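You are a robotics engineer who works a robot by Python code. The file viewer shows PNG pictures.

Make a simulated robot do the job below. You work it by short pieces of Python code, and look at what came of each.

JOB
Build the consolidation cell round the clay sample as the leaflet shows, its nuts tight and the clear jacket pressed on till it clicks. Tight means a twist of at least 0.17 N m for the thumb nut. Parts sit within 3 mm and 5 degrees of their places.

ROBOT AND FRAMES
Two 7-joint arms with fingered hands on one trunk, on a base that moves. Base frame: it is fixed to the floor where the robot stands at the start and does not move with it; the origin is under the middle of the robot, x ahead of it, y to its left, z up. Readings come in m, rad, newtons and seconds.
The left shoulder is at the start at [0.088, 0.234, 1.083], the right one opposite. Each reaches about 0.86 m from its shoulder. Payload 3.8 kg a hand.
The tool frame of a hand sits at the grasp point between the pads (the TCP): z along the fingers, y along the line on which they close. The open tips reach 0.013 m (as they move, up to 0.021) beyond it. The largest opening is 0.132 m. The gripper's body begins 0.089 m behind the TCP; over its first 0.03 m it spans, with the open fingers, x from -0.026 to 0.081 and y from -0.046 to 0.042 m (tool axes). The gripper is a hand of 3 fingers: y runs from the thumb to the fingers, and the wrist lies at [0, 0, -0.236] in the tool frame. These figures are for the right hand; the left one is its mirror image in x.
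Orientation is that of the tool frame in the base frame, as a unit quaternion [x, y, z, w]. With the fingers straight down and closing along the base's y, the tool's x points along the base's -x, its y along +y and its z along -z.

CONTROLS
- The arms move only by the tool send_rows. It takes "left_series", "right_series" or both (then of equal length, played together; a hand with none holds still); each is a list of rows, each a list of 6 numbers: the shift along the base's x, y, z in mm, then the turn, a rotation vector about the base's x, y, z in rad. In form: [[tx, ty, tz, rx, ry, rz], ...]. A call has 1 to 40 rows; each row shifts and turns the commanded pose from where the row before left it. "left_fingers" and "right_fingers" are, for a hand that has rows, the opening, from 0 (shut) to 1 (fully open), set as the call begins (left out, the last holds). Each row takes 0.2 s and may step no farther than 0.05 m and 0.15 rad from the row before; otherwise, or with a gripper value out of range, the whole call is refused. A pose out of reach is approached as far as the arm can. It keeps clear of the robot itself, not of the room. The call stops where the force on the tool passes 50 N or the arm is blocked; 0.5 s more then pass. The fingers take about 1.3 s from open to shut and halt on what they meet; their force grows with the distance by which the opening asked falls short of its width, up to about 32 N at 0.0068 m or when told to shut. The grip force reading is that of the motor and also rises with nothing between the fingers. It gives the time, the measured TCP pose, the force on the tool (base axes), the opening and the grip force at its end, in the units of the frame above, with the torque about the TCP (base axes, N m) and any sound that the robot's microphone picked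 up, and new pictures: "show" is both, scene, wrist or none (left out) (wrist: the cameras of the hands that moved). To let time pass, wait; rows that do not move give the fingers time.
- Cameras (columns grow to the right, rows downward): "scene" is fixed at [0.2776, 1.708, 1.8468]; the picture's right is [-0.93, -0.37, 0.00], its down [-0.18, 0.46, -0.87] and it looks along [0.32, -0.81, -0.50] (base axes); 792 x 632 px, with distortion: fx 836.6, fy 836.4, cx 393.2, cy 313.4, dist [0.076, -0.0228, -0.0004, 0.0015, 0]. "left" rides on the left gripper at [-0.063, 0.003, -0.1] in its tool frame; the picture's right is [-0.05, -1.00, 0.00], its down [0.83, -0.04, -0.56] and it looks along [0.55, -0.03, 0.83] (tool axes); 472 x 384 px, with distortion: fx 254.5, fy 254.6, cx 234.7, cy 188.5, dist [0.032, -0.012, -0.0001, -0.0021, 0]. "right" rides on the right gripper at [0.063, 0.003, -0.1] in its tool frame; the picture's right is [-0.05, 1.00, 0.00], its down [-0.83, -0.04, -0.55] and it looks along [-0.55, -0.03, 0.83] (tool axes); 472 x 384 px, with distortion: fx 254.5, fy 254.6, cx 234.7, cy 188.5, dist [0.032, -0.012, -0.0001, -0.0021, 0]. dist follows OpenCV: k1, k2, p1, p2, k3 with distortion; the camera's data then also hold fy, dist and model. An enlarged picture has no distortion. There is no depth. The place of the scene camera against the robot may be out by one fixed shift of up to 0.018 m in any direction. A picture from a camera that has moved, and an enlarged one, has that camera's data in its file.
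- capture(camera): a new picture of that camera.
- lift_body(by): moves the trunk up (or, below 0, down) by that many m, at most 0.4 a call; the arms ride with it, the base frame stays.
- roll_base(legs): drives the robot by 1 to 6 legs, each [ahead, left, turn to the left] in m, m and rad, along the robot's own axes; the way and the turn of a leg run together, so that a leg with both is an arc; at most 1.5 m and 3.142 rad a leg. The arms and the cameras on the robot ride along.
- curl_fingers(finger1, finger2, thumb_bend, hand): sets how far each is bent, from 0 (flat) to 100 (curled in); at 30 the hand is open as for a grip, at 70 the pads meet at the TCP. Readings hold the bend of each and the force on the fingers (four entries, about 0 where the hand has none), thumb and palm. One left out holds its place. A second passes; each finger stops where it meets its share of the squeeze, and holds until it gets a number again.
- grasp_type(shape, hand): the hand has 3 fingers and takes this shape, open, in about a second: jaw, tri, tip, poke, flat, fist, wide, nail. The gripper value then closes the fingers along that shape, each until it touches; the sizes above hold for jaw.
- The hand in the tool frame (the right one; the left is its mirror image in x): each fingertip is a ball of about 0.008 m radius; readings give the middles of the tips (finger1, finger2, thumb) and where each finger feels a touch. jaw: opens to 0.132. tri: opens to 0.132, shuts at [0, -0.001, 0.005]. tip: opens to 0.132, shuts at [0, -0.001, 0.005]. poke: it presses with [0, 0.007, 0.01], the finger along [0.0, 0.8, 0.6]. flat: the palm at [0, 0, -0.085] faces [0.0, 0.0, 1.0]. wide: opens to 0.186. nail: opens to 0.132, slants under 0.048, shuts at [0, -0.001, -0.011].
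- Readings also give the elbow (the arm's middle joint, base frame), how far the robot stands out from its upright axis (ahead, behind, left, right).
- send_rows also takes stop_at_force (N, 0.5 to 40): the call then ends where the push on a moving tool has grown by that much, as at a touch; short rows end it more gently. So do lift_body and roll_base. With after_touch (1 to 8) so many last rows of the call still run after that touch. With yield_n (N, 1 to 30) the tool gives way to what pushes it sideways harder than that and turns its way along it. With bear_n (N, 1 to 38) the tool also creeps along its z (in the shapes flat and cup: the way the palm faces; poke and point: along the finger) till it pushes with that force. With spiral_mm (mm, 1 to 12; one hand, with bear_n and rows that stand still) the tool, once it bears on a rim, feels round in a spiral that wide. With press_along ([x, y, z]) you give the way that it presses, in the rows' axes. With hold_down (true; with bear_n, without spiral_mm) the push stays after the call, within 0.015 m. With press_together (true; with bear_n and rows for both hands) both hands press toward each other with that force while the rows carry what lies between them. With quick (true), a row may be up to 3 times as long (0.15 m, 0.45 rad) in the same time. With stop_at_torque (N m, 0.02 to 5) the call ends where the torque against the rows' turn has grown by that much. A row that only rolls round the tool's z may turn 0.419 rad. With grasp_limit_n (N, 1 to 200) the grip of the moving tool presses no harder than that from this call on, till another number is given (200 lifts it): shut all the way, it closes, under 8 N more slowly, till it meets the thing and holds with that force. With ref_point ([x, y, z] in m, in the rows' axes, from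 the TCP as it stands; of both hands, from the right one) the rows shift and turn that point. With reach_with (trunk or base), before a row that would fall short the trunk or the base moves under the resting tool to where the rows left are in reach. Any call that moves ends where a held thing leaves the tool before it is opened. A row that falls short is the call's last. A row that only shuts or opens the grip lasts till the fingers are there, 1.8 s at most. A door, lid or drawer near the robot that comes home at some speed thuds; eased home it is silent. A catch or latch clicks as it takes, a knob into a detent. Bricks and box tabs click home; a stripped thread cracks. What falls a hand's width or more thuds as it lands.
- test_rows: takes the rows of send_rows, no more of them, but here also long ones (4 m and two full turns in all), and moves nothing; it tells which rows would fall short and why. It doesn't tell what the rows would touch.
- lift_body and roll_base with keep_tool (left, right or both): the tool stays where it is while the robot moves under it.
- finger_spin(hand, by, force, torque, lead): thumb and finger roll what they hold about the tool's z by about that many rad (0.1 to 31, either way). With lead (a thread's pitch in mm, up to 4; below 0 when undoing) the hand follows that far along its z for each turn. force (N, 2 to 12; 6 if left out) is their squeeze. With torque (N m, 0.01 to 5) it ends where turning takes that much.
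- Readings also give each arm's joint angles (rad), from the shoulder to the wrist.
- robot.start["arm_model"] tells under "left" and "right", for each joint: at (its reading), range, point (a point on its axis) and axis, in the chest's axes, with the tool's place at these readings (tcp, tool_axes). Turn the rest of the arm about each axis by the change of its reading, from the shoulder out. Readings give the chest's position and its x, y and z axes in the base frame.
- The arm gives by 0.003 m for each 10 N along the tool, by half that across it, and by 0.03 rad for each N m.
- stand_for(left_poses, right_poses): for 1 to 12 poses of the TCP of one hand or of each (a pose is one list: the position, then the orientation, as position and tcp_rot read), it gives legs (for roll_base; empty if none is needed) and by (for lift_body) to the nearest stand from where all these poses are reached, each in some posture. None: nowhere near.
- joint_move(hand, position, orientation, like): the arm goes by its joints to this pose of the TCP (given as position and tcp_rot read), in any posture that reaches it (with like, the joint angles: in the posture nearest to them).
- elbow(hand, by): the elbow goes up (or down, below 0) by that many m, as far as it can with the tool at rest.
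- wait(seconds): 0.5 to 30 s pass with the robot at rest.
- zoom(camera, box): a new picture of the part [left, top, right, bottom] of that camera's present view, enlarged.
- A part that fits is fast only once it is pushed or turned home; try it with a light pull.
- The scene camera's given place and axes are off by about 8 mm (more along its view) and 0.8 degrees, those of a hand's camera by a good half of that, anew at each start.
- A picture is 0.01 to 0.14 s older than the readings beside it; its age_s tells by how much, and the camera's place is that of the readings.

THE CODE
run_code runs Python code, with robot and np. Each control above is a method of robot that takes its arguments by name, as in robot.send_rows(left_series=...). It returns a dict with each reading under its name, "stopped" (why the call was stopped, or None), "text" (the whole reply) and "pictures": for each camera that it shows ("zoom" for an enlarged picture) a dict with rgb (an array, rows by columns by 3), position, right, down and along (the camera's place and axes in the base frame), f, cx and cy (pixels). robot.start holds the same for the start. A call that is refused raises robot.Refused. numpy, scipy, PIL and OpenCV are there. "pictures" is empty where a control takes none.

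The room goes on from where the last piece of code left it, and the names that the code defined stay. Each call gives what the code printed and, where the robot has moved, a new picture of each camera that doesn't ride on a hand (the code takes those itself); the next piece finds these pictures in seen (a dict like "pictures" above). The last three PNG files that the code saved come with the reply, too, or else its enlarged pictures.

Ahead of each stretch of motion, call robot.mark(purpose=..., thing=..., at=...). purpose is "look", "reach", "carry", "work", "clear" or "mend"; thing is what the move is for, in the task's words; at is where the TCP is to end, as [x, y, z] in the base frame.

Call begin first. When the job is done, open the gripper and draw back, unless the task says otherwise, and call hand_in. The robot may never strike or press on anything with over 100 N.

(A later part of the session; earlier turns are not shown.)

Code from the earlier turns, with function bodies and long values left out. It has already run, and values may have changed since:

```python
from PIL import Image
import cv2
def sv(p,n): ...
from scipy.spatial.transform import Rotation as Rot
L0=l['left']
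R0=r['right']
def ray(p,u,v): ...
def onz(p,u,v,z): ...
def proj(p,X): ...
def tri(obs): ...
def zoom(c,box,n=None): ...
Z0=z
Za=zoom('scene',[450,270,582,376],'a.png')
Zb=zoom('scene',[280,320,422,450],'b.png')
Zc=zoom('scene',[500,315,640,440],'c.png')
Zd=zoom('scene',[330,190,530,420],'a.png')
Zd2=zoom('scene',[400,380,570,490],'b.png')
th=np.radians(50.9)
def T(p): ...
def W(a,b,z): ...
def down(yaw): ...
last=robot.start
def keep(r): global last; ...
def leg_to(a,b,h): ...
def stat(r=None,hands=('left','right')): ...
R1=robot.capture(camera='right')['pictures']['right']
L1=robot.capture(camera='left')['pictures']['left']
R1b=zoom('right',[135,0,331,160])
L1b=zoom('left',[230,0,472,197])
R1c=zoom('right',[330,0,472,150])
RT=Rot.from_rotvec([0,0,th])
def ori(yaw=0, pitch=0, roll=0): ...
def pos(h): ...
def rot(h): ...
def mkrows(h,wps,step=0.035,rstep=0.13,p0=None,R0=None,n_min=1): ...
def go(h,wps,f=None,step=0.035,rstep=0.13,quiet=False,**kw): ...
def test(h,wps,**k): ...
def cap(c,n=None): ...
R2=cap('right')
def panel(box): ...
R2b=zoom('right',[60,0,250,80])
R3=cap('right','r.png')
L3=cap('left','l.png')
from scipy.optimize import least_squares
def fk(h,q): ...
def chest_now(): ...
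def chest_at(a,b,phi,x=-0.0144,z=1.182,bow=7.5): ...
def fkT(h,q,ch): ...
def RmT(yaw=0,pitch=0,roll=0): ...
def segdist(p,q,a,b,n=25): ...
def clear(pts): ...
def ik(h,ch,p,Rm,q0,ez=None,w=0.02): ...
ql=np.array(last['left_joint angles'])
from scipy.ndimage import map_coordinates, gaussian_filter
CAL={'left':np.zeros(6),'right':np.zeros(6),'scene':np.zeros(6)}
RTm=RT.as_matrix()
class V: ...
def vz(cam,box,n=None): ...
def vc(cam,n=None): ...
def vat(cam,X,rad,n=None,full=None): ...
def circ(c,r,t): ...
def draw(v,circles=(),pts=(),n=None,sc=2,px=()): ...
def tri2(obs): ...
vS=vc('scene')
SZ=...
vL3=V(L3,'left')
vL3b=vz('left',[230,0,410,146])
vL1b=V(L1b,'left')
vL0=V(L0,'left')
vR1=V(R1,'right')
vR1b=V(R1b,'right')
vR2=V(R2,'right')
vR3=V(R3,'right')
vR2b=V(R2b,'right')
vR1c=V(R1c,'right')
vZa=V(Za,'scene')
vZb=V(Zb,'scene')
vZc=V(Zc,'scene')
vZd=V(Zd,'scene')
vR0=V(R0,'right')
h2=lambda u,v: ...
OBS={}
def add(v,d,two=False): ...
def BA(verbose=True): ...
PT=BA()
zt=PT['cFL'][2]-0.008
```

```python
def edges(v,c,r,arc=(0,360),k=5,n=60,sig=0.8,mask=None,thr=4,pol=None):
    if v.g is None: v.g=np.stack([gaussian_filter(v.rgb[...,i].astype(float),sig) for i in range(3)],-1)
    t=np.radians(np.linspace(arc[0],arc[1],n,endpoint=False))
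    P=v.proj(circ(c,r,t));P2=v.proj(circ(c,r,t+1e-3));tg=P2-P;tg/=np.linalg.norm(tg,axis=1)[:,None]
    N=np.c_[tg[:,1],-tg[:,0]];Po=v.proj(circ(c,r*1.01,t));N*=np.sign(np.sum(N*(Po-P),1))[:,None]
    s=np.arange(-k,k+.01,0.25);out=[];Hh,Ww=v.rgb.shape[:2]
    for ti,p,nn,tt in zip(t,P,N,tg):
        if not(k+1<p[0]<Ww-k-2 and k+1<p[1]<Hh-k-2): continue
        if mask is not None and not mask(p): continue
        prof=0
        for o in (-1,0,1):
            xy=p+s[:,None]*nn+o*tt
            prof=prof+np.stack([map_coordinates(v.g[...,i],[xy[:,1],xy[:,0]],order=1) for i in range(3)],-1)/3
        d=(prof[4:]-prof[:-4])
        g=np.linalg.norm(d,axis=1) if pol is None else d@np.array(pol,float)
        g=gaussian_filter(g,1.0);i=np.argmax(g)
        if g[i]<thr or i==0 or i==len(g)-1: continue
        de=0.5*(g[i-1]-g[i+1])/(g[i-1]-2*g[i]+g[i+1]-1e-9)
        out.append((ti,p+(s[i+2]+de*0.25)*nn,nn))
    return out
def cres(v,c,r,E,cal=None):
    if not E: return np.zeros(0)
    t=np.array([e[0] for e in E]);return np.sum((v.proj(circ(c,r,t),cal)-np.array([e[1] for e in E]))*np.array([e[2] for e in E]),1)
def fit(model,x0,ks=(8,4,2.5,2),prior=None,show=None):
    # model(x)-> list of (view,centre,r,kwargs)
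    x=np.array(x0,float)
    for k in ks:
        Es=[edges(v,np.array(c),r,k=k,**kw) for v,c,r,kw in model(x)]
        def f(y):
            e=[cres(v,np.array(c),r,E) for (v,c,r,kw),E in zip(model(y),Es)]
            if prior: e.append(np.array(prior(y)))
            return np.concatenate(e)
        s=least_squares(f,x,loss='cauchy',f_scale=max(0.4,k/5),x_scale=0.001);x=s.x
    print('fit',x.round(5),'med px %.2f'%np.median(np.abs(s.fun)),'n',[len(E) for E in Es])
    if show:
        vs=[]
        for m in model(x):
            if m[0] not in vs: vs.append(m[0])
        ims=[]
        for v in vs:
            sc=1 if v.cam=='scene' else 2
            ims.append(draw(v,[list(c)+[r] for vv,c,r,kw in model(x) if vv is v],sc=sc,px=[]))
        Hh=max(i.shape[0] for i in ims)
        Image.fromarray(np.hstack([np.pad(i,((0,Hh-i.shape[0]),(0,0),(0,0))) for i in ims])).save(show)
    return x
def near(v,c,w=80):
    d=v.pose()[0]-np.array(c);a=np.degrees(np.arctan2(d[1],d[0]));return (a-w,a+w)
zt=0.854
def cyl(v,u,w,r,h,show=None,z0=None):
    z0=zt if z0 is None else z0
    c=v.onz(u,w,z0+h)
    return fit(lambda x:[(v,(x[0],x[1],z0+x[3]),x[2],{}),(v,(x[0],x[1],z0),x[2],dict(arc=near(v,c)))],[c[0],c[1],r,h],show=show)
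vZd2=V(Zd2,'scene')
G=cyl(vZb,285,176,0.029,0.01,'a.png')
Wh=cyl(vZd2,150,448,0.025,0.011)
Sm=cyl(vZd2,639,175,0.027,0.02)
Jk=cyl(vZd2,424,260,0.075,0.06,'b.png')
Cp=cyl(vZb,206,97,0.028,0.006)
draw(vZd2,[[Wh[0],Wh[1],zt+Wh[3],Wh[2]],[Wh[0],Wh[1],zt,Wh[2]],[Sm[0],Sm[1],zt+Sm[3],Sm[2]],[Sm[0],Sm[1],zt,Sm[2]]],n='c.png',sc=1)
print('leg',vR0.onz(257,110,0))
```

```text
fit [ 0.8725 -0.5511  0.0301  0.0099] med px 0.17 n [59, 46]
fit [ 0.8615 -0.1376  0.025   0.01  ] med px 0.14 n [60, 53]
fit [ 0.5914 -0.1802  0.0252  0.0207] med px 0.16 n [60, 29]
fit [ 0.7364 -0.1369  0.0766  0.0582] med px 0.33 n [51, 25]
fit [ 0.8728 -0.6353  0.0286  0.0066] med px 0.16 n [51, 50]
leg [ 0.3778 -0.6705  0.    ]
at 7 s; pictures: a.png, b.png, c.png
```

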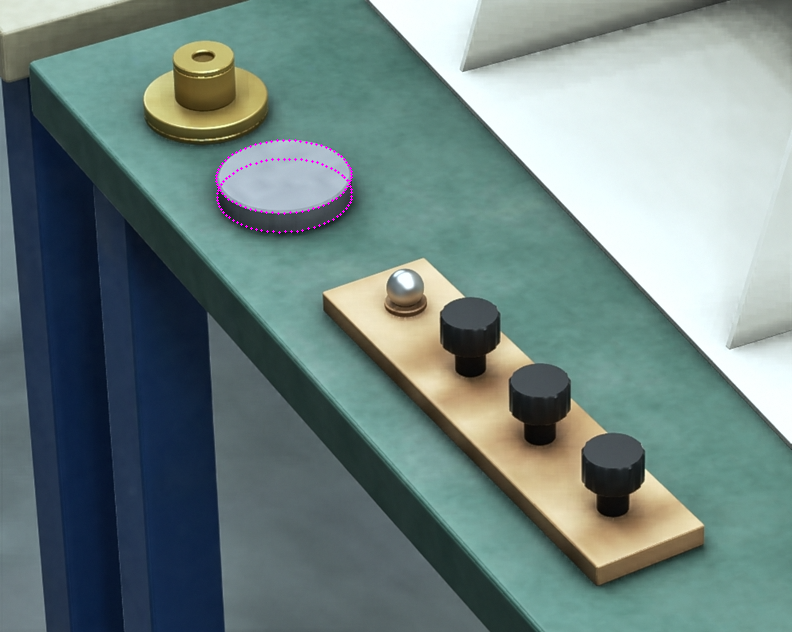

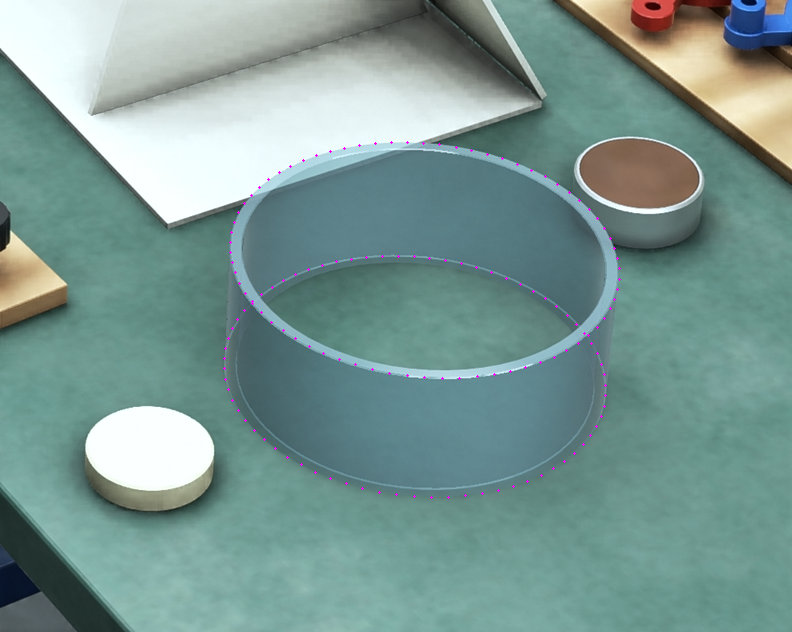

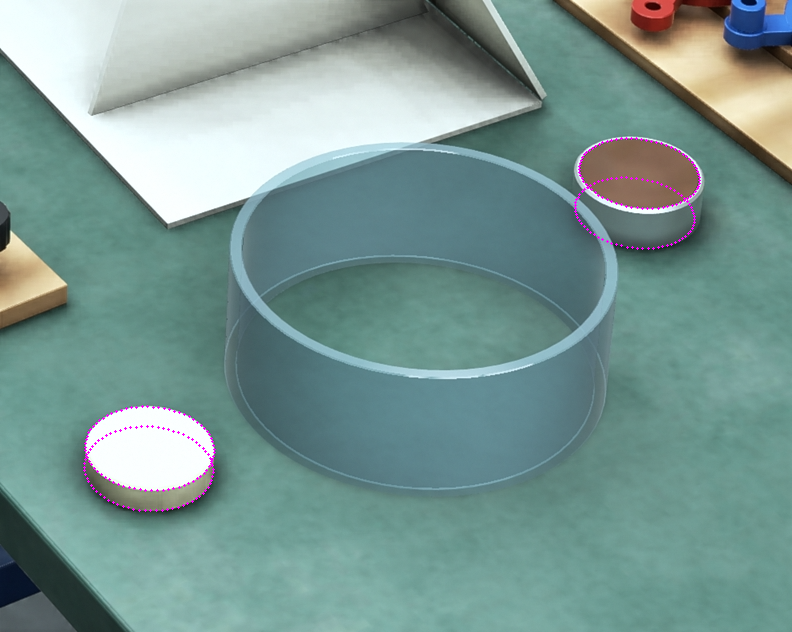

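```python
bc=(PT['sR']+PT['sL']+PT['sF'])/3;print(bc)
for nm,o in dict(rec=[(vR1b,231,211),(vZa,254,215)],colR=[(vR1b,111,172),(vZa,229,136)],colL=[(vR1b,333,131),(vZa,386,229)],colF=[(vR1b,249,333),(vZa,150,239)]).items(): print(nm,tri2(o))
vs=[vR1b,vZa,vR2b]
Rec=fit(lambda x:[(v,x[:3],x[3],{}) for v in vs[:2]],[bc[0],bc[1],0.877,0.031],ks=(6,3,2))
Pl=fit(lambda x:[(v,x[:3],x[3],{}) for v in vs[:2]],[Rec[0],Rec[1],Rec[2],0.072],ks=(6,3,2))
Ou=fit(lambda x:[(v,x[:3],x[3],{}) for v in vs[:2]],[Rec[0],Rec[1],Rec[2]-0.008,0.081],ks=(6,3,2))
cs=[Rec,Pl,Ou,[Ou[0],Ou[1],zt,Ou[3]],[Rec[0],Rec[1],Rec[2]-0.003,Rec[3]]]
draw(vZa,cs,n='a.png',sc=2);draw(vR1b,cs,n='b.png')
```

```text
[ 0.4418 -0.5472  0.9223]
rec (array([ 0.4396, -0.5473,  0.8764]), array([0.0008, 0.0008]))
colR (array([ 0.4185, -0.5968,  0.8837]), array([0.0002, 0.0002]))
colL (array([ 0.4086, -0.5026,  0.8841]), array([0.0004, 0.0004]))
colF (array([ 0.4954, -0.5415,  0.8834]), array([0., 0.]))
fit [ 0.441  -0.5471  0.8772  0.0314] med px 0.09 n [60, 31]
fit [ 0.4411 -0.5471  0.8765  0.0704] med px 0.14 n [57, 27]
fit [ 0.4415 -0.5472  0.8701  0.0809] med px 0.16 n [56, 29]
at 7 s; pictures: a.png, b.png
```

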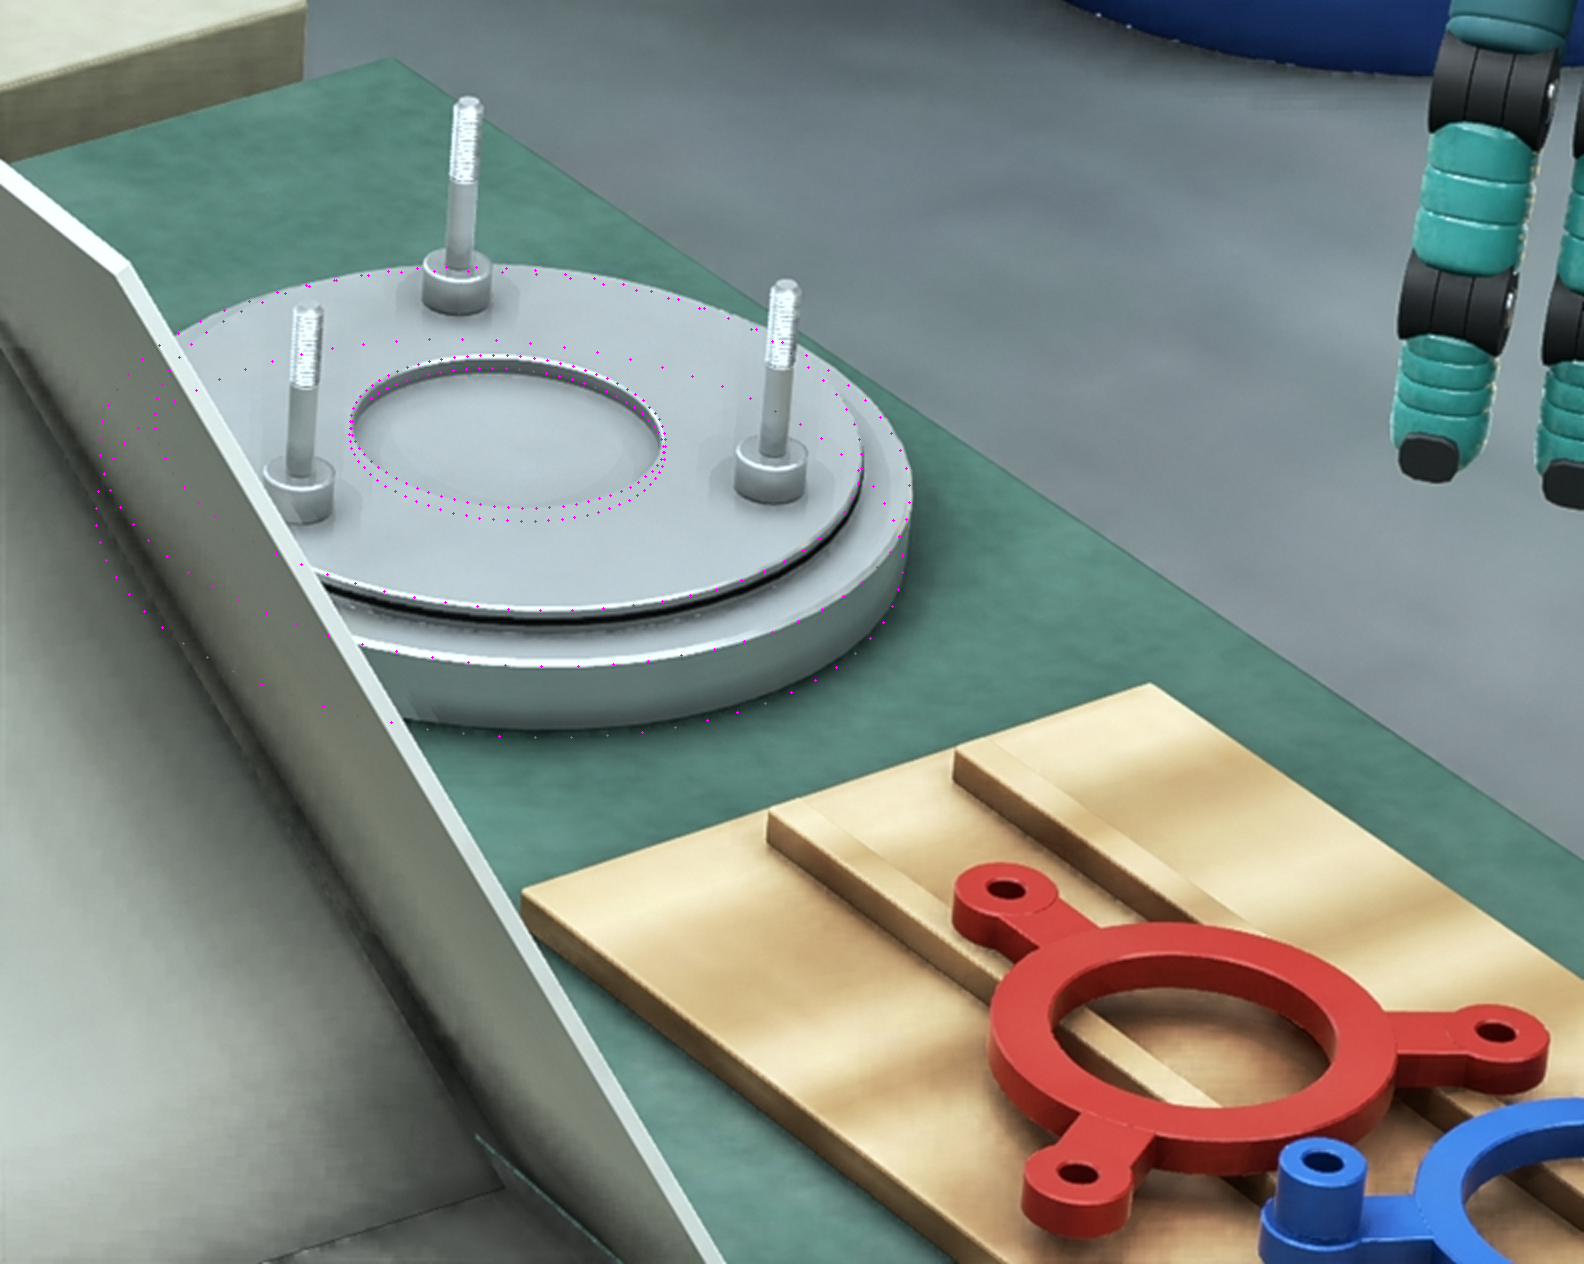

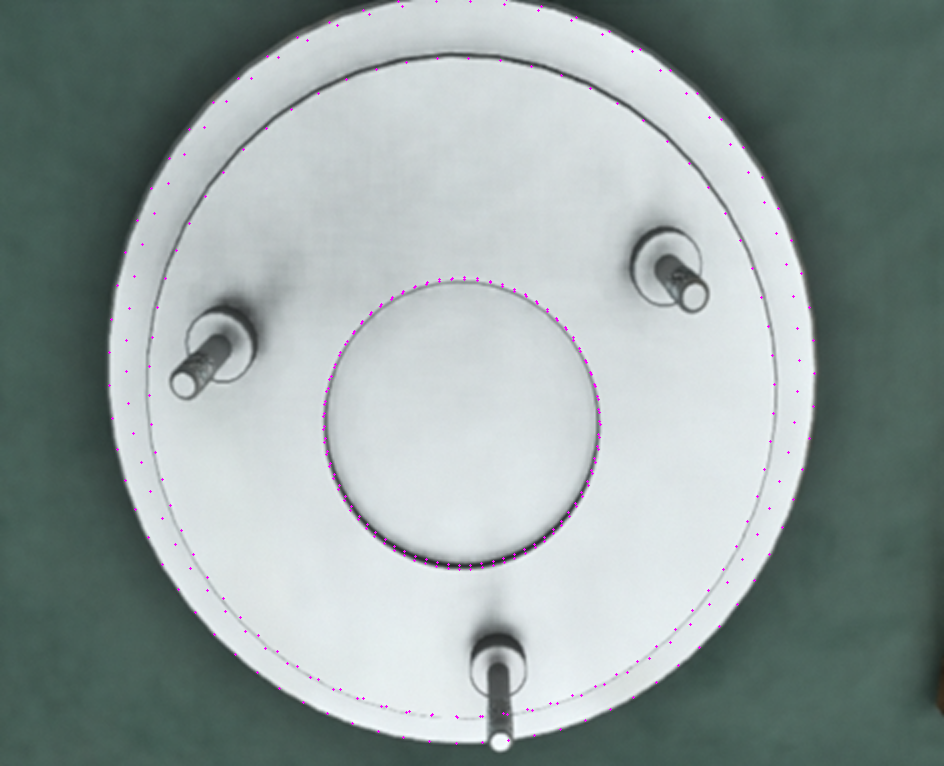

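```python
zt=0.855
LT0=np.array([0.722,-0.69,1.123]);LT1=np.array([0.730,-0.26,1.123])
ch=chest_at(0.15,-0.43,-62);q=ql
for p in [(0.54,-0.76,1.171),(0.7,-0.66,1.171),(0.845,-0.565,1.165),(0.873,-0.551,1.05),(0.873,-0.551,0.97),(0.873,-0.551,0.875)]:
    q,e,pts=ik('left',ch,np.array(p),RmT(-62),q,1.27);print(p,round(e,4),round(clear(pts),3),q.round(2),pts[3])
lg=leg_to(0.15,-0.43,th+np.radians(-62));print(lg)
robot.mark(purpose='reach',thing='grey porous stone',at=list(W(0.54,-0.76,1.171)))
r=keep(robot.roll_base(legs=[lg]));stat();print(r['stands out'])
vL4=vc('left','l.png');vR4=vc('right','r.png')
```

```text
(0.54, -0.76, 1.171) 0.0 0.176 [ 1.73  0.98 -0.92  1.5  -1.38  2.01 -0.6 ] [ 0.6388 -0.5099  1.2765]
(0.7, -0.66, 1.171) 0.0 0.16 [ 1.61  1.37 -0.92  1.46 -1.39  2.01 -1.04] [ 0.6823 -0.3916  1.2767]
(0.845, -0.565, 1.165) 0.0 0.158 [ 1.53  1.51 -0.92  1.09 -1.55  2.01 -1.6 ] [ 0.6864 -0.3452  1.275 ]
(0.873, -0.551, 1.05) 0.0 0.15 [ 1.53  1.6  -1.39  1.17 -1.32  1.6  -1.66] [ 0.6865 -0.3177  1.27  ]
(0.873, -0.551, 0.97) 0.0 0.126 [ 1.63  1.58 -1.79  1.22 -1.18  1.32 -1.68] [ 0.6871 -0.3255  1.27  ]
(0.873, -0.551, 0.875) 0.0 0.086 [ 1.77  1.39 -2.4   1.17 -0.8   0.94 -1.83] [ 0.6854 -0.3804  1.27  ]
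[0.21649854092197257, 0.006419238444892281, -1.0857315469713704]
t 9.9 stopped None | base [ 0.1507 -0.4271] -61.5 chest [ 0.1447 -0.4135  1.1818] bow -7.4 [-0.48, 0.002]
  left [ 0.542  -0.7533  1.1748] yaw/pitch/roll [-61.5  -0.2  -0.2] F [ 0.5  0.2 -1. ] M [-0.06 -0.01  0.02] w 0.1319 g 0.0 elb [ 0.6391 -0.5017  1.277 ] q [1.745, 0.981, -0.932, 1.499, -1.368, 2.002, -0.592]
  right [ 0.2478 -0.9222  1.1942] yaw/pitch/roll [-61.4 -23.9  -0.1] F [ 0.7 -0.5 -0.1] M [-0.03  0.03  0.02] w 0.1322 g 0.1 elb [-0.0584 -0.8791  1.2763] q [1.719, 1.011, -0.836, 1.838, 1.51, -1.862, -0.4]
[0.558, 0.28, 0.468, 0.476]
at 10 s; pictures: scene, l.png, r.png
```

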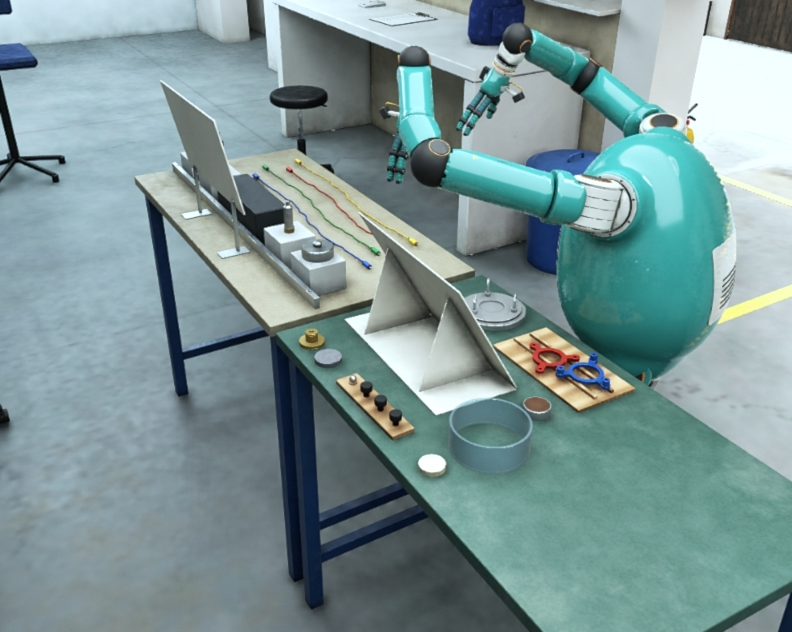

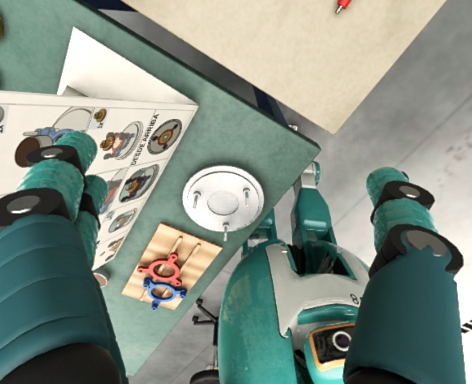

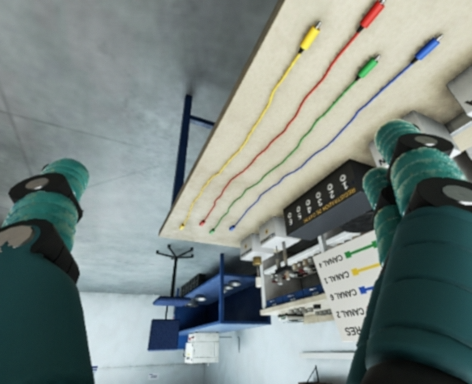

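```python
vL4b=vat('left',(0.441,-0.547,0.89),0.1,full=vL4);vL4c=vz('left',[110,215,235,317])
draw(vL4b,[Rec,Ou],[PT['sR'],PT['sL'],PT['sF']],n='a.png');draw(vL4c,pts=[PT[k] for k in PT],n='b.png')
def body(x,y,z):
    bx,by,h=last['robot x, y, heading'];c,s=np.cos(h),np.sin(h)
    return T(np.array([bx+c*x-s*y,by+s*x+c*y,z]))
def phi(): return np.degrees(last['robot x, y, heading'][2]-th)
def go2(lw,rw,lf=None,rf=None,step=0.035,**kw):
    a=mkrows('left',lw,step);b=mkrows('right',rw,step);n=max(len(a),len(b))
    if len(rw)==1: b=mkrows('right',rw,step,n_min=n)
    if len(lw)==1: a=mkrows('left',lw,step,n_min=n)
    a+=[[0.]*6]*(n-len(a));b+=[[0.]*6]*(n-len(b))
    k=dict(left_series=a,right_series=b)
    if lf is not None:k['left_fingers']=float(lf)
    if rf is not None:k['right_fingers']=float(rf)
    r=keep(robot.send_rows(**k,**kw));stat(r);return r
def armclear(h='left'):
    p,R,pts=fkT(h,last[h+'_joint angles'],chest_now());print('arm clearance %.3f'%clear(pts))
lw=[((0.845,-0.562,1.168),ori(-62)),((0.868,-0.552,1.09),ori(-62)),((0.872,-0.551,1.0),ori(-62))]
rw=[(body(0.30,-0.38,1.02),ori(phi()))]
print(robot.test_rows(left_series=mkrows('left',lw))['text']);print(robot.test_rows(right_series=mkrows('right',rw))['text'])
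```

```text
every row is in reach
left fingertips at the last pose, as now bent (base frame): [[1.005, 0.398, 0.995], [0.981, 0.403, 0.995], [0.964, 0.255, 0.996]]
every row is in reach
right fingertips at the last pose, as now bent (base frame): [[0.654, -0.507, 1.015], [0.677, -0.511, 1.015], [0.638, -0.655, 1.016]]
at 10 s; pictures: scene, a.png, b.png
```

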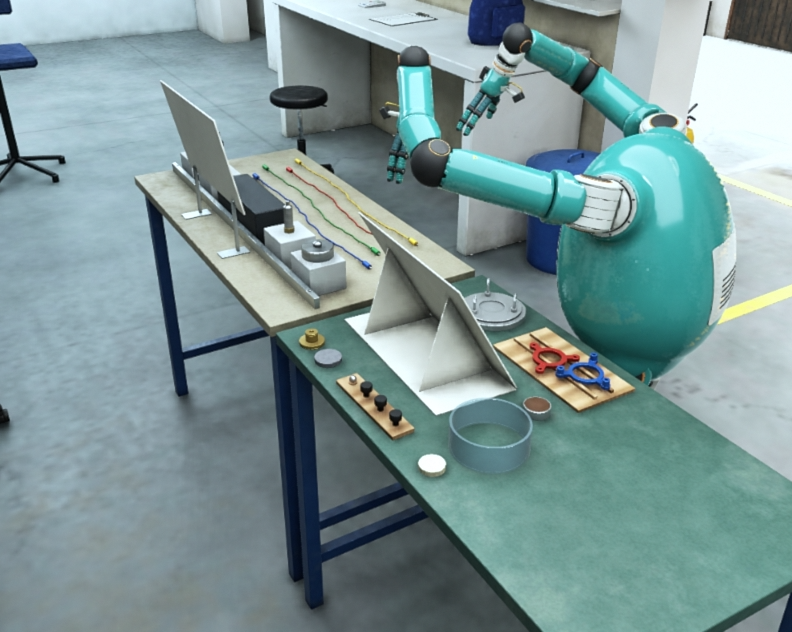

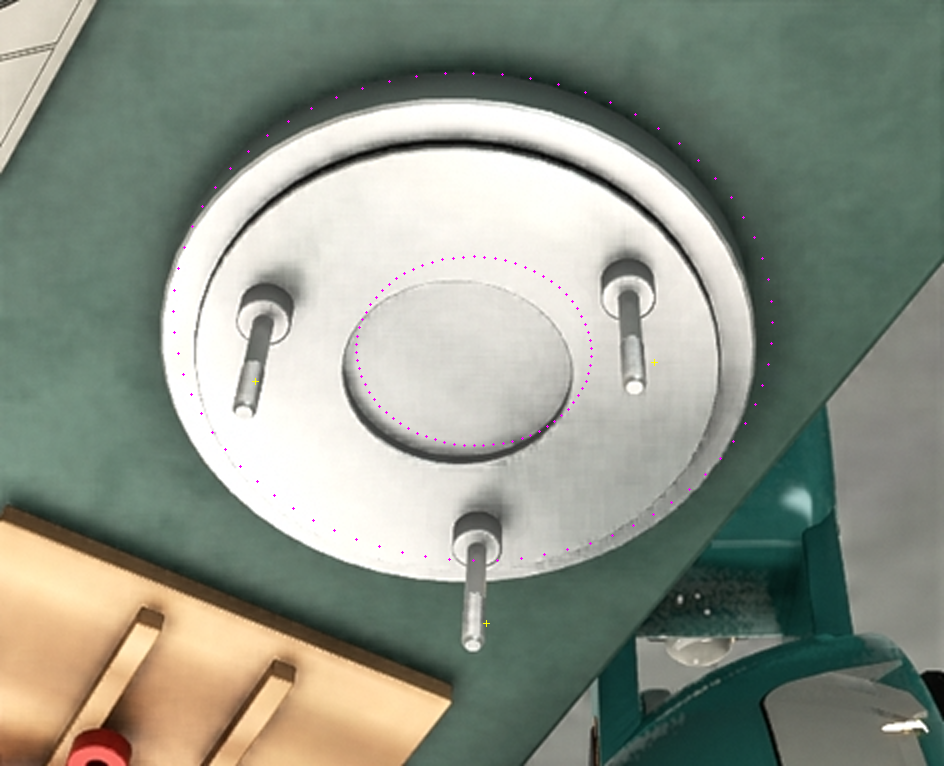

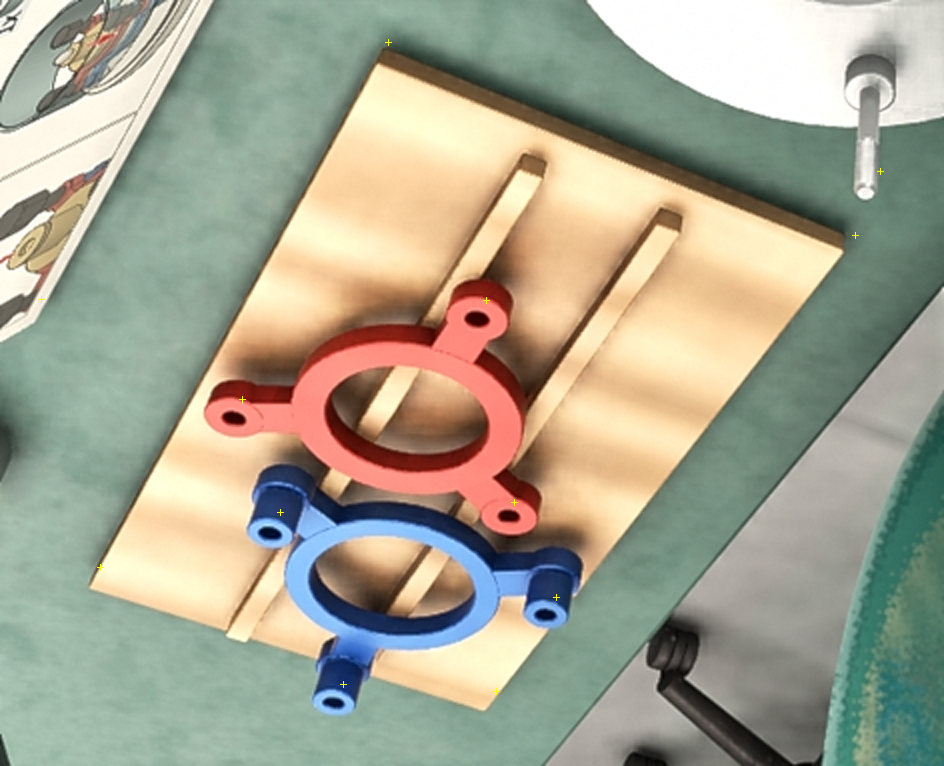

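```python
add(vL4b,dict(sF=(244,411),sR=(635,387),sL=(473,645)),True)
add(vL4c,dict(rR=(477,318),rF=(233,418),rN=(508,516),bF=(270,533),bN=(546,613),bL=(334,702),cFR=(381,63),cNR=(843,250),cFL=(90,586),cNL=(485,711)),True)
PT=BA()
def tips(h,r=None):
    r=r or last
    return np.array([T(np.array(r[h+'_position'])+Rot.from_quat(r[h+'_tcp_rot']).apply(t)) for t in r[h+'_fingertips']])
vS4=vat('scene',pos('left'),0.1);draw(vS4,pts=list(tips('left')),n='a.png',sc=1)
vS5=vat('scene',pos('right'),0.1);draw(vS5,pts=list(tips('right')),n='b.png',sc=1)
draw(vZa,pts=list(tips('left',robot.start)),n='c.png',sc=1)
```

```text
{'left': array([-0.0006,  0.0005, -0.0032,  0.0018, -0.0036, -0.0016]), 'right': array([ 0.0064,  0.0028,  0.0024,  0.0003, -0.0041,  0.0003]), 'scene': array([-0.0017, -0.0066,  0.0158,  0.0045,  0.0036, -0.0073])} 0.9998505689732561
bF [ 0.4813 -0.242   0.8944] [0.5 0.5 0.4 0.6 0.5]
bL [ 0.4292 -0.1644  0.895 ] [0.3 0.6 0.6 1.4 0.6]
bN [ 0.3878 -0.2481  0.8948] [0.6 0.  0.3 0.5 0.3]
rF [ 0.5088 -0.2727  0.8831] [0.3 0.7 0.3 0.3 0.4 0.2]
rR [ 0.4623 -0.3538  0.883 ] [0.3 0.7 0.4 0.1 0.1]
rN [ 0.4159 -0.2724  0.884 ] [0.4 0.3 0.3 0.6 0.5]
cFL [ 0.5171 -0.1386  0.8664] [0.7 0.3 0.5 1.3 0.7]
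cNL [ 0.3681 -0.1419  0.866 ] [0.2 0.6 0.7 0.9 0.9]
cNR [ 0.3747 -0.4205  0.8671] [0.5 0.3 0.6 0.5 0.5]
cFR [ 0.5242 -0.417   0.8664] [0.2 0.4 0.3 1.5 1.  0.8]
sR [ 0.4191 -0.5912  0.9262] [0.4 0.1 0.4]
sL [ 0.4098 -0.4979  0.9263] [0.1 0.3 0.2]
sF [ 0.4958 -0.536   0.9252] [0.6 0.7 0.2 0.8]
lBR [ 0.5697 -0.685   0.8577] [0.3 1.2 1.2]
lBL [ 0.5756 -0.2594  0.8641] [1.3 1.2 0.4]
lTR [ 0.7185 -0.6789  1.1253] [3.7 2.9 1.1]
smp [ 0.5884 -0.1794  0.8788] [0.5 0.1 0.6]
at 10 s; pictures: a.png, b.png, c.png
```

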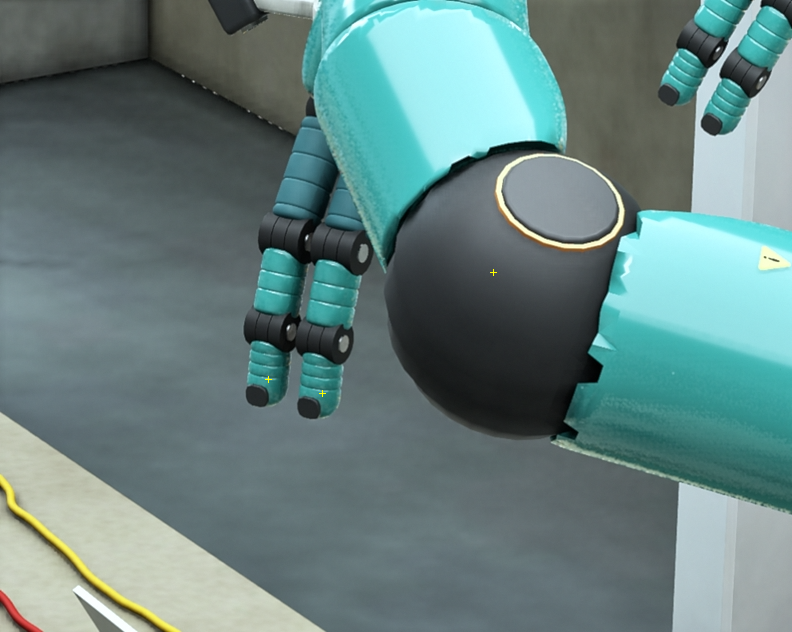

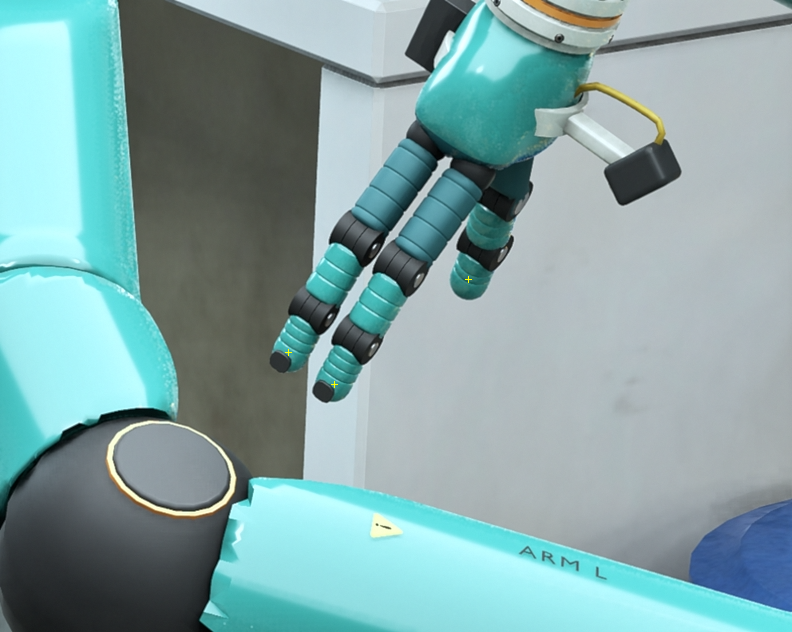

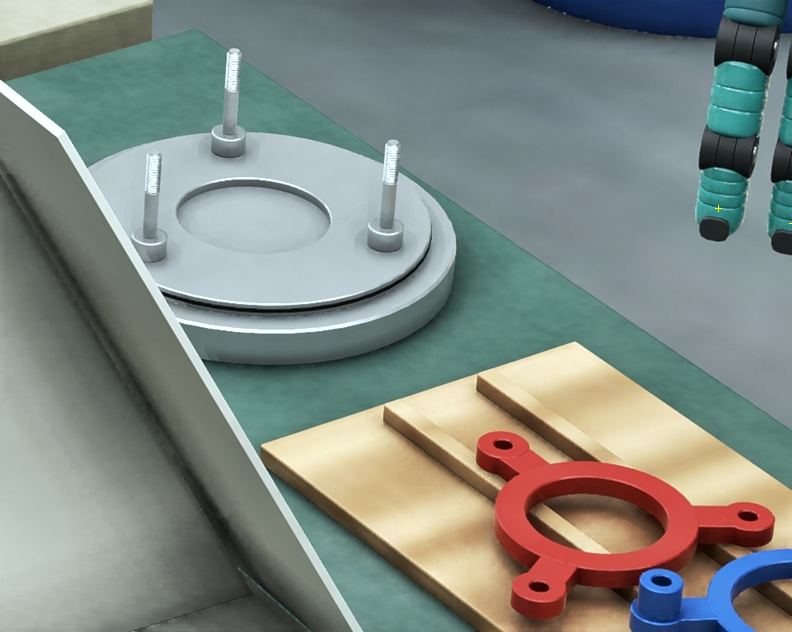

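```python
KN=[]
tl,tr=tips('left'),tips('right')
def addknown(v,P,px):
    pp=v.proj(P)
    for u in px: KN.append((v,P[np.argmin(np.linalg.norm(pp-u,axis=1))],u))
addknown(vS4,tl,[(266,387),(320,399)]);addknown(vS5,tr,[(289,355),(333,384),(469,281)]);addknown(vZa,tips('left',robot.start),[(720,215)])
zt=0.858
G=cyl(vZb,285,176,0.03,0.01)
lw=[((0.84,-0.558,1.172),ori(-62)),((G[0]-0.003,G[1],1.09),ori(-62)),((G[0],G[1],1.0),ori(-62))]
robot.mark(purpose='reach',thing='grey porous stone',at=list(W(*lw[-1][0])))
go2(lw,rw,lf=0.62);armclear()
vL5=vc('left','l.png');vL5b=vat('left',(G[0],G[1],zt+0.01),0.05,'a.png',full=vL5)
print(last['left_fingertips'])
```

```text
fit [ 0.8659 -0.5469  0.0298  0.0098] med px 0.17 n [60, 46]
t 13.7 stopped None | base [ 0.1509 -0.4273] -61.5 chest [ 0.1455 -0.4143  1.1832] bow -7.1 [-0.48, 0.002]
  left [ 0.864  -0.5471  0.9988] yaw/pitch/roll [-62.1   0.2   0.1] F [0.4 0.1 0.3] M [-0.01  0.02  0.01] w 0.0812 g 0.1 elb [ 0.6922 -0.3048  1.257 ] q [1.386, 1.597, -1.349, 1.267, -1.33, 1.485, -1.606]
  right [-0.0426 -0.8718  1.0187] yaw/pitch/roll [-61.6   0.2   0.2] F [ 1.2 -0.2 -0.4] M [ 0.02 -0.01 -0.03] w 0.1322 g 0.0 elb [-0.3058 -0.73    1.2948] q [1.127, 1.927, -0.949, 2.264, 1.869, -1.412, -0.904]
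arm clearance 0.127
[[-0.0118, 0.0492, 0.0065], [0.0115, 0.0488, 0.0064], [-0.001, -0.0506, 0.0048]]
at 14 s; pictures: scene, l.png, a.png
```

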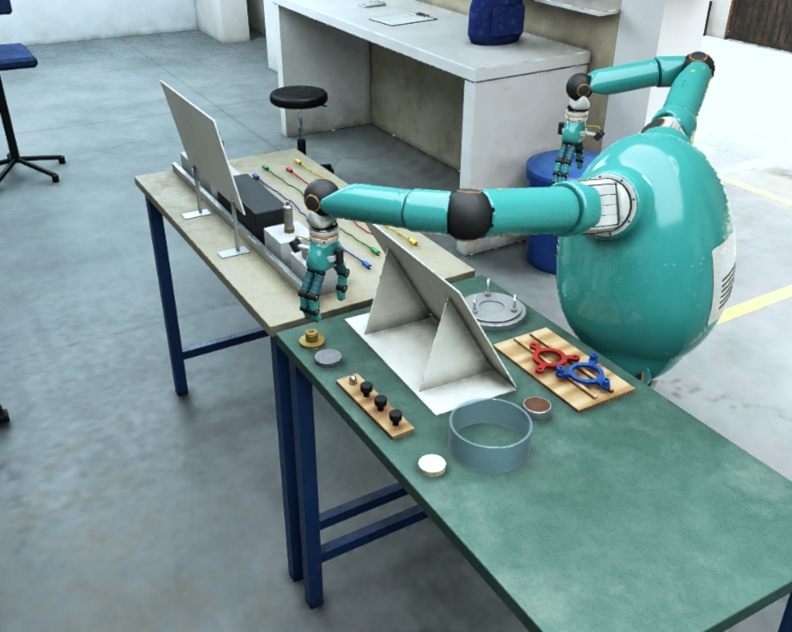

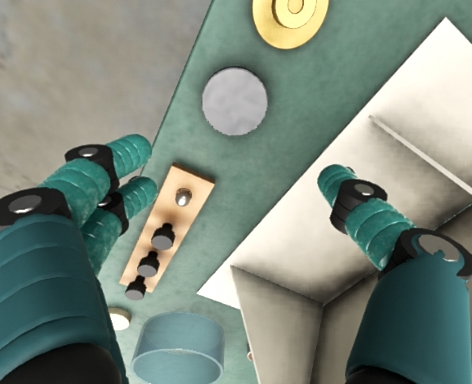

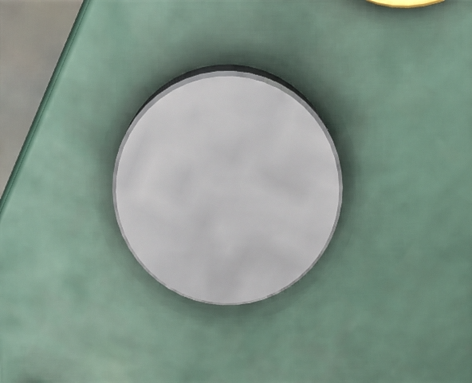

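```python
vL5c=vz('left',[85,155,265,302]);vL5d=vz('left',[235,0,345,89])
G2=fit(lambda x:[(v,x[:3],x[3],{}) for v in (vL5b,vZb,SZ['grey'])],[G[0],G[1],zt+0.01,0.0295],show='b.png')
draw(vL5c,n='a.png');draw(vL5d,n='c.png')
```

```text
fit [ 0.8669 -0.5451  0.8691  0.0298] med px 0.21 n [59, 58, 56]
at 14 s; pictures: a.png, c.png
```

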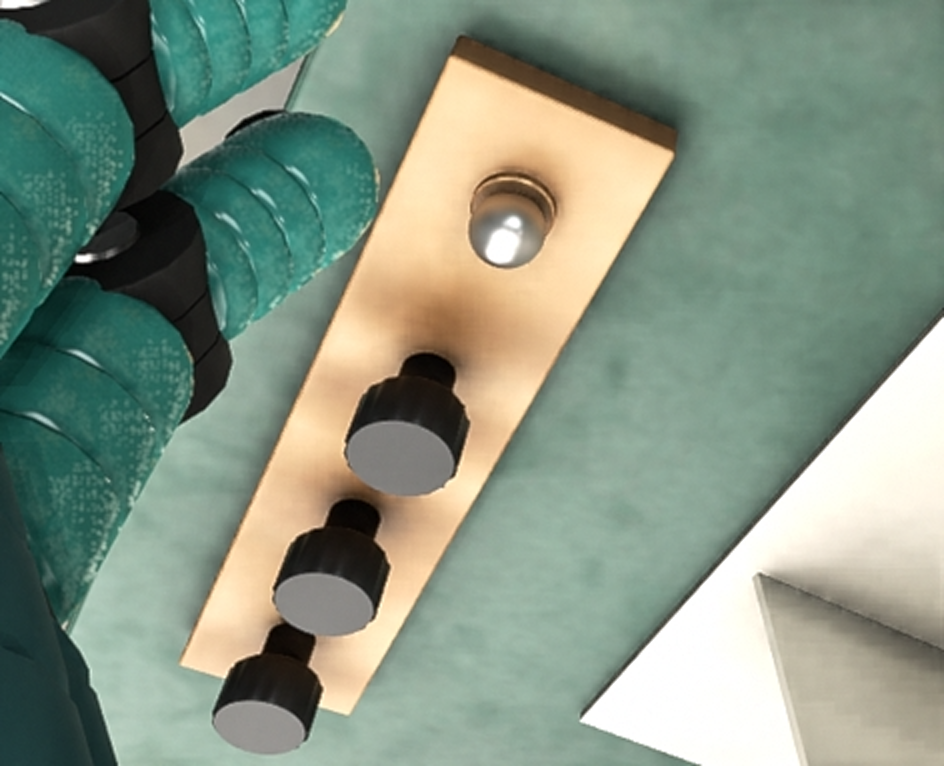

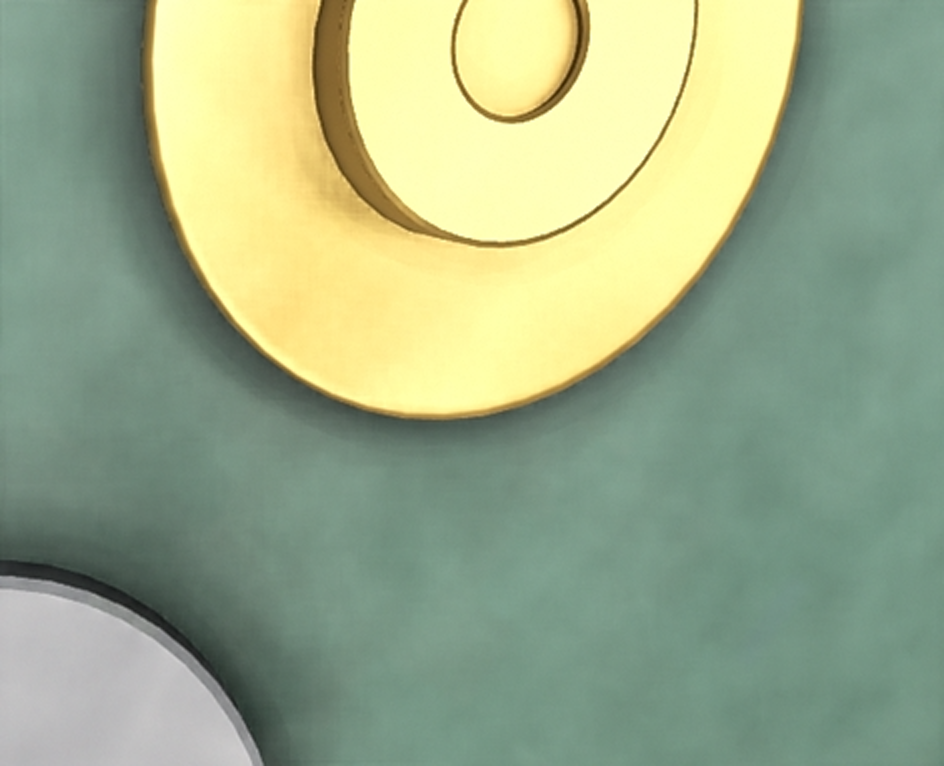

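```python
add(vL5c,dict(nFR=(452,53),nNR=(676,152),nFL=(180,664),nNL=(348,715),ball=(507,230),n1=(401,457),n2=(324,604),n3=(260,726)),True)
add(vZb,dict(nFR=(323,294),nNR=(424,258),nFL=(599,568),nNL=(704,526),ball=(405,288),n1=(470,315),n2=(540,381),n3=(613,451)))
def BA(verbose=True):
    ks=[k for k in OBS if len(OBS[k])>1 and k[0]!='l']
    X0=np.array([tri2(OBS[k])[0] for k in ks]);cams=['left','right','scene']
    sig={'left':[.003]*3+[.005]*3,'right':[.003]*3+[.005]*3,'scene':[.012]*3+[.009]*3}
    grp={}
    for k in ks:
        for v,u,w in OBS[k]:
            if v.cam!='scene': grp.setdefault((v.cam,)+tuple(v.o.round(4)),len(grp))
    ng=len(grp);byv={}
    for i,k in enumerate(ks):
        for v,u,w in OBS[k]: byv.setdefault(v,[]).append((i,u,w))
    def f(x):
        C={c:x[6*i:6*i+6] for i,c in enumerate(cams)};D=x[18:18+6*ng].reshape(-1,6);X=x[18+6*ng:].reshape(-1,3);e=[]
        for v,o in byv.items():
            o=np.array(o);c=C[v.cam]+(D[grp[(v.cam,)+tuple(v.o.round(4))]] if v.cam!='scene' else 0)
            s=0.7 if v.cam!='scene' else 1.2
            e.append(((v.proj(X[o[:,0].astype(int)],c)-o[:,1:])/s).ravel())
        for v,P,u in KN: e.append((v.proj(P,C[v.cam])[0]-u)/3)
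        for c in cams: e.append(C[c]/sig[c])
        e.append((D/([.0004]*3+[.0012]*3)).ravel())
        for pre,names in dict(b='FLN',r='FRN',s='FRL').items():
            P=[X[ks.index(pre+n)] for n in names];zz=np.array([p[2] for p in P]);e.append((zz-zz.mean())/0.0003)
        return np.concatenate(e)
    s=least_squares(f,np.r_[CAL['left'],CAL['right'],CAL['scene'],np.zeros(6*ng),X0.ravel()],loss='soft_l1',x_scale=0.001,max_nfev=40)
    for i,c in enumerate(cams): CAL[c]=s.x[6*i:6*i+6]
    PT=dict(zip(ks,s.x[18+6*ng:].reshape(-1,3)))
    if verbose:
        print(CAL,np.sqrt(np.mean(s.fun**2)))
        print('sd',np.sqrt(np.diag(np.linalg.inv(s.jac.T@s.jac)))[:6])
        for k in ks: print(k,PT[k],(tri2(OBS[k])[1]*1000).round(1))
    return PT
PT=BA()
G2=fit(lambda x:[(v,x[:3],x[3],{}) for v in (vL5b,vZb,SZ['grey'])],G2)
robot.mark(purpose='reach',thing='grey porous stone',at=list(W(G2[0],G2[1],0.915)))
go('left',[((G2[0],G2[1],0.915),ori(-62,0,1))],step=0.025);armclear()
vL6=vc('left','l.png');vL6b=vat('left',G2[:3],0.04,full=vL6);vL6c=vz('left',[85,200,315,384])
G3=fit(lambda x:[(v,x[:3],x[3],{}) for v in (vL6b,vL5b)],G2,show='a.png')
```

```text
{'left': array([-0.0007,  0.0007, -0.0051,  0.002 , -0.0026,  0.0003]), 'right': array([ 0.0045,  0.0027,  0.003 , -0.002 , -0.0012, -0.0001]), 'scene': array([ 0.0008, -0.0117,  0.0141,  0.003 ,  0.0018, -0.0037])} 0.5313292749108695
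sd [0.0011 0.0011 0.0011 0.0021 0.002  0.0018]
bF [ 0.482  -0.2427  0.8957] [0.7 0.4 0.4 0.7 0.5]
bL [ 0.4298 -0.165   0.8957] [0.4 0.7 0.6 1.3 0.6]
bN [ 0.3884 -0.249   0.8956] [0.8 0.  0.3 0.9 0.2]
rF [ 0.5092 -0.2739  0.884 ] [0.5 0.4 0.2 0.3 0.5 0.4]
rR [ 0.4627 -0.355   0.8838] [0.4 0.6 0.3 0.4 0.3]
rN [ 0.4159 -0.2738  0.884 ] [0.6 0.3 0.2 0.5 0.4]
cFL [ 0.5183 -0.1393  0.8675] [0.9 0.4 0.5 1.6 0.4]
cNL [ 0.3688 -0.1423  0.8676] [0.3 0.5 0.8 0.8 1. ]
cNR [ 0.3751 -0.4218  0.8679] [0.5 0.2 0.5 0.4 0.3]
cFR [ 0.5242 -0.4182  0.8673] [0.2 0.7 0.5 1.7 1.2 0.9]
sR [ 0.4196 -0.5918  0.9273] [0.3 0.3 0.3]
sL [ 0.4102 -0.499   0.9273] [0.5 0.4 0.5]
sF [ 0.4959 -0.5369  0.9272] [0.6 0.7 0.1 0.8]
smp [ 0.5889 -0.1804  0.88  ] [0.5 0.1 0.5]
nFR [ 0.891  -0.4584  0.8692] [0.1 0.1]
nNR [ 0.8415 -0.4611  0.8699] [0.2 0.2]
nFL [ 0.8798 -0.2385  0.87  ] [0.2 0.2]
nNL [ 0.8312 -0.2411  0.8704] [0. 0.]
ball [ 0.865  -0.4318  0.8797] [0. 0.]
n1 [ 0.8623 -0.3777  0.8978] [0. 0.]
n2 [ 0.8596 -0.3227  0.8982] [0.1 0.1]
n3 [ 0.857  -0.2681  0.8983] [0.1 0.1]
fit [ 0.8673 -0.5463  0.8718  0.0296] med px 0.17 n [59, 60, 59]
t 15.0 stopped None | base [ 0.1509 -0.4273] -61.5 chest [ 0.1455 -0.4143  1.1832] bow -7.1 [-0.48, 0.002]
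  left [ 0.8699 -0.5488  0.9155] yaw/pitch/roll [-62.2  -0.    0.9] F [ 0.5  0.2 -0.2] M [-0.   -0.01  0.01] w 0.0812 g 0.0 elb [ 0.6952 -0.3146  1.2263] q [1.237, 1.529, -1.377, 1.244, -1.347, 1.299, -1.609]
arm clearance 0.082
fit [ 0.8679 -0.5472  0.8755  0.0291] med px 0.10 n [11, 59]
at 15 s; pictures: scene, l.png, a.png
```

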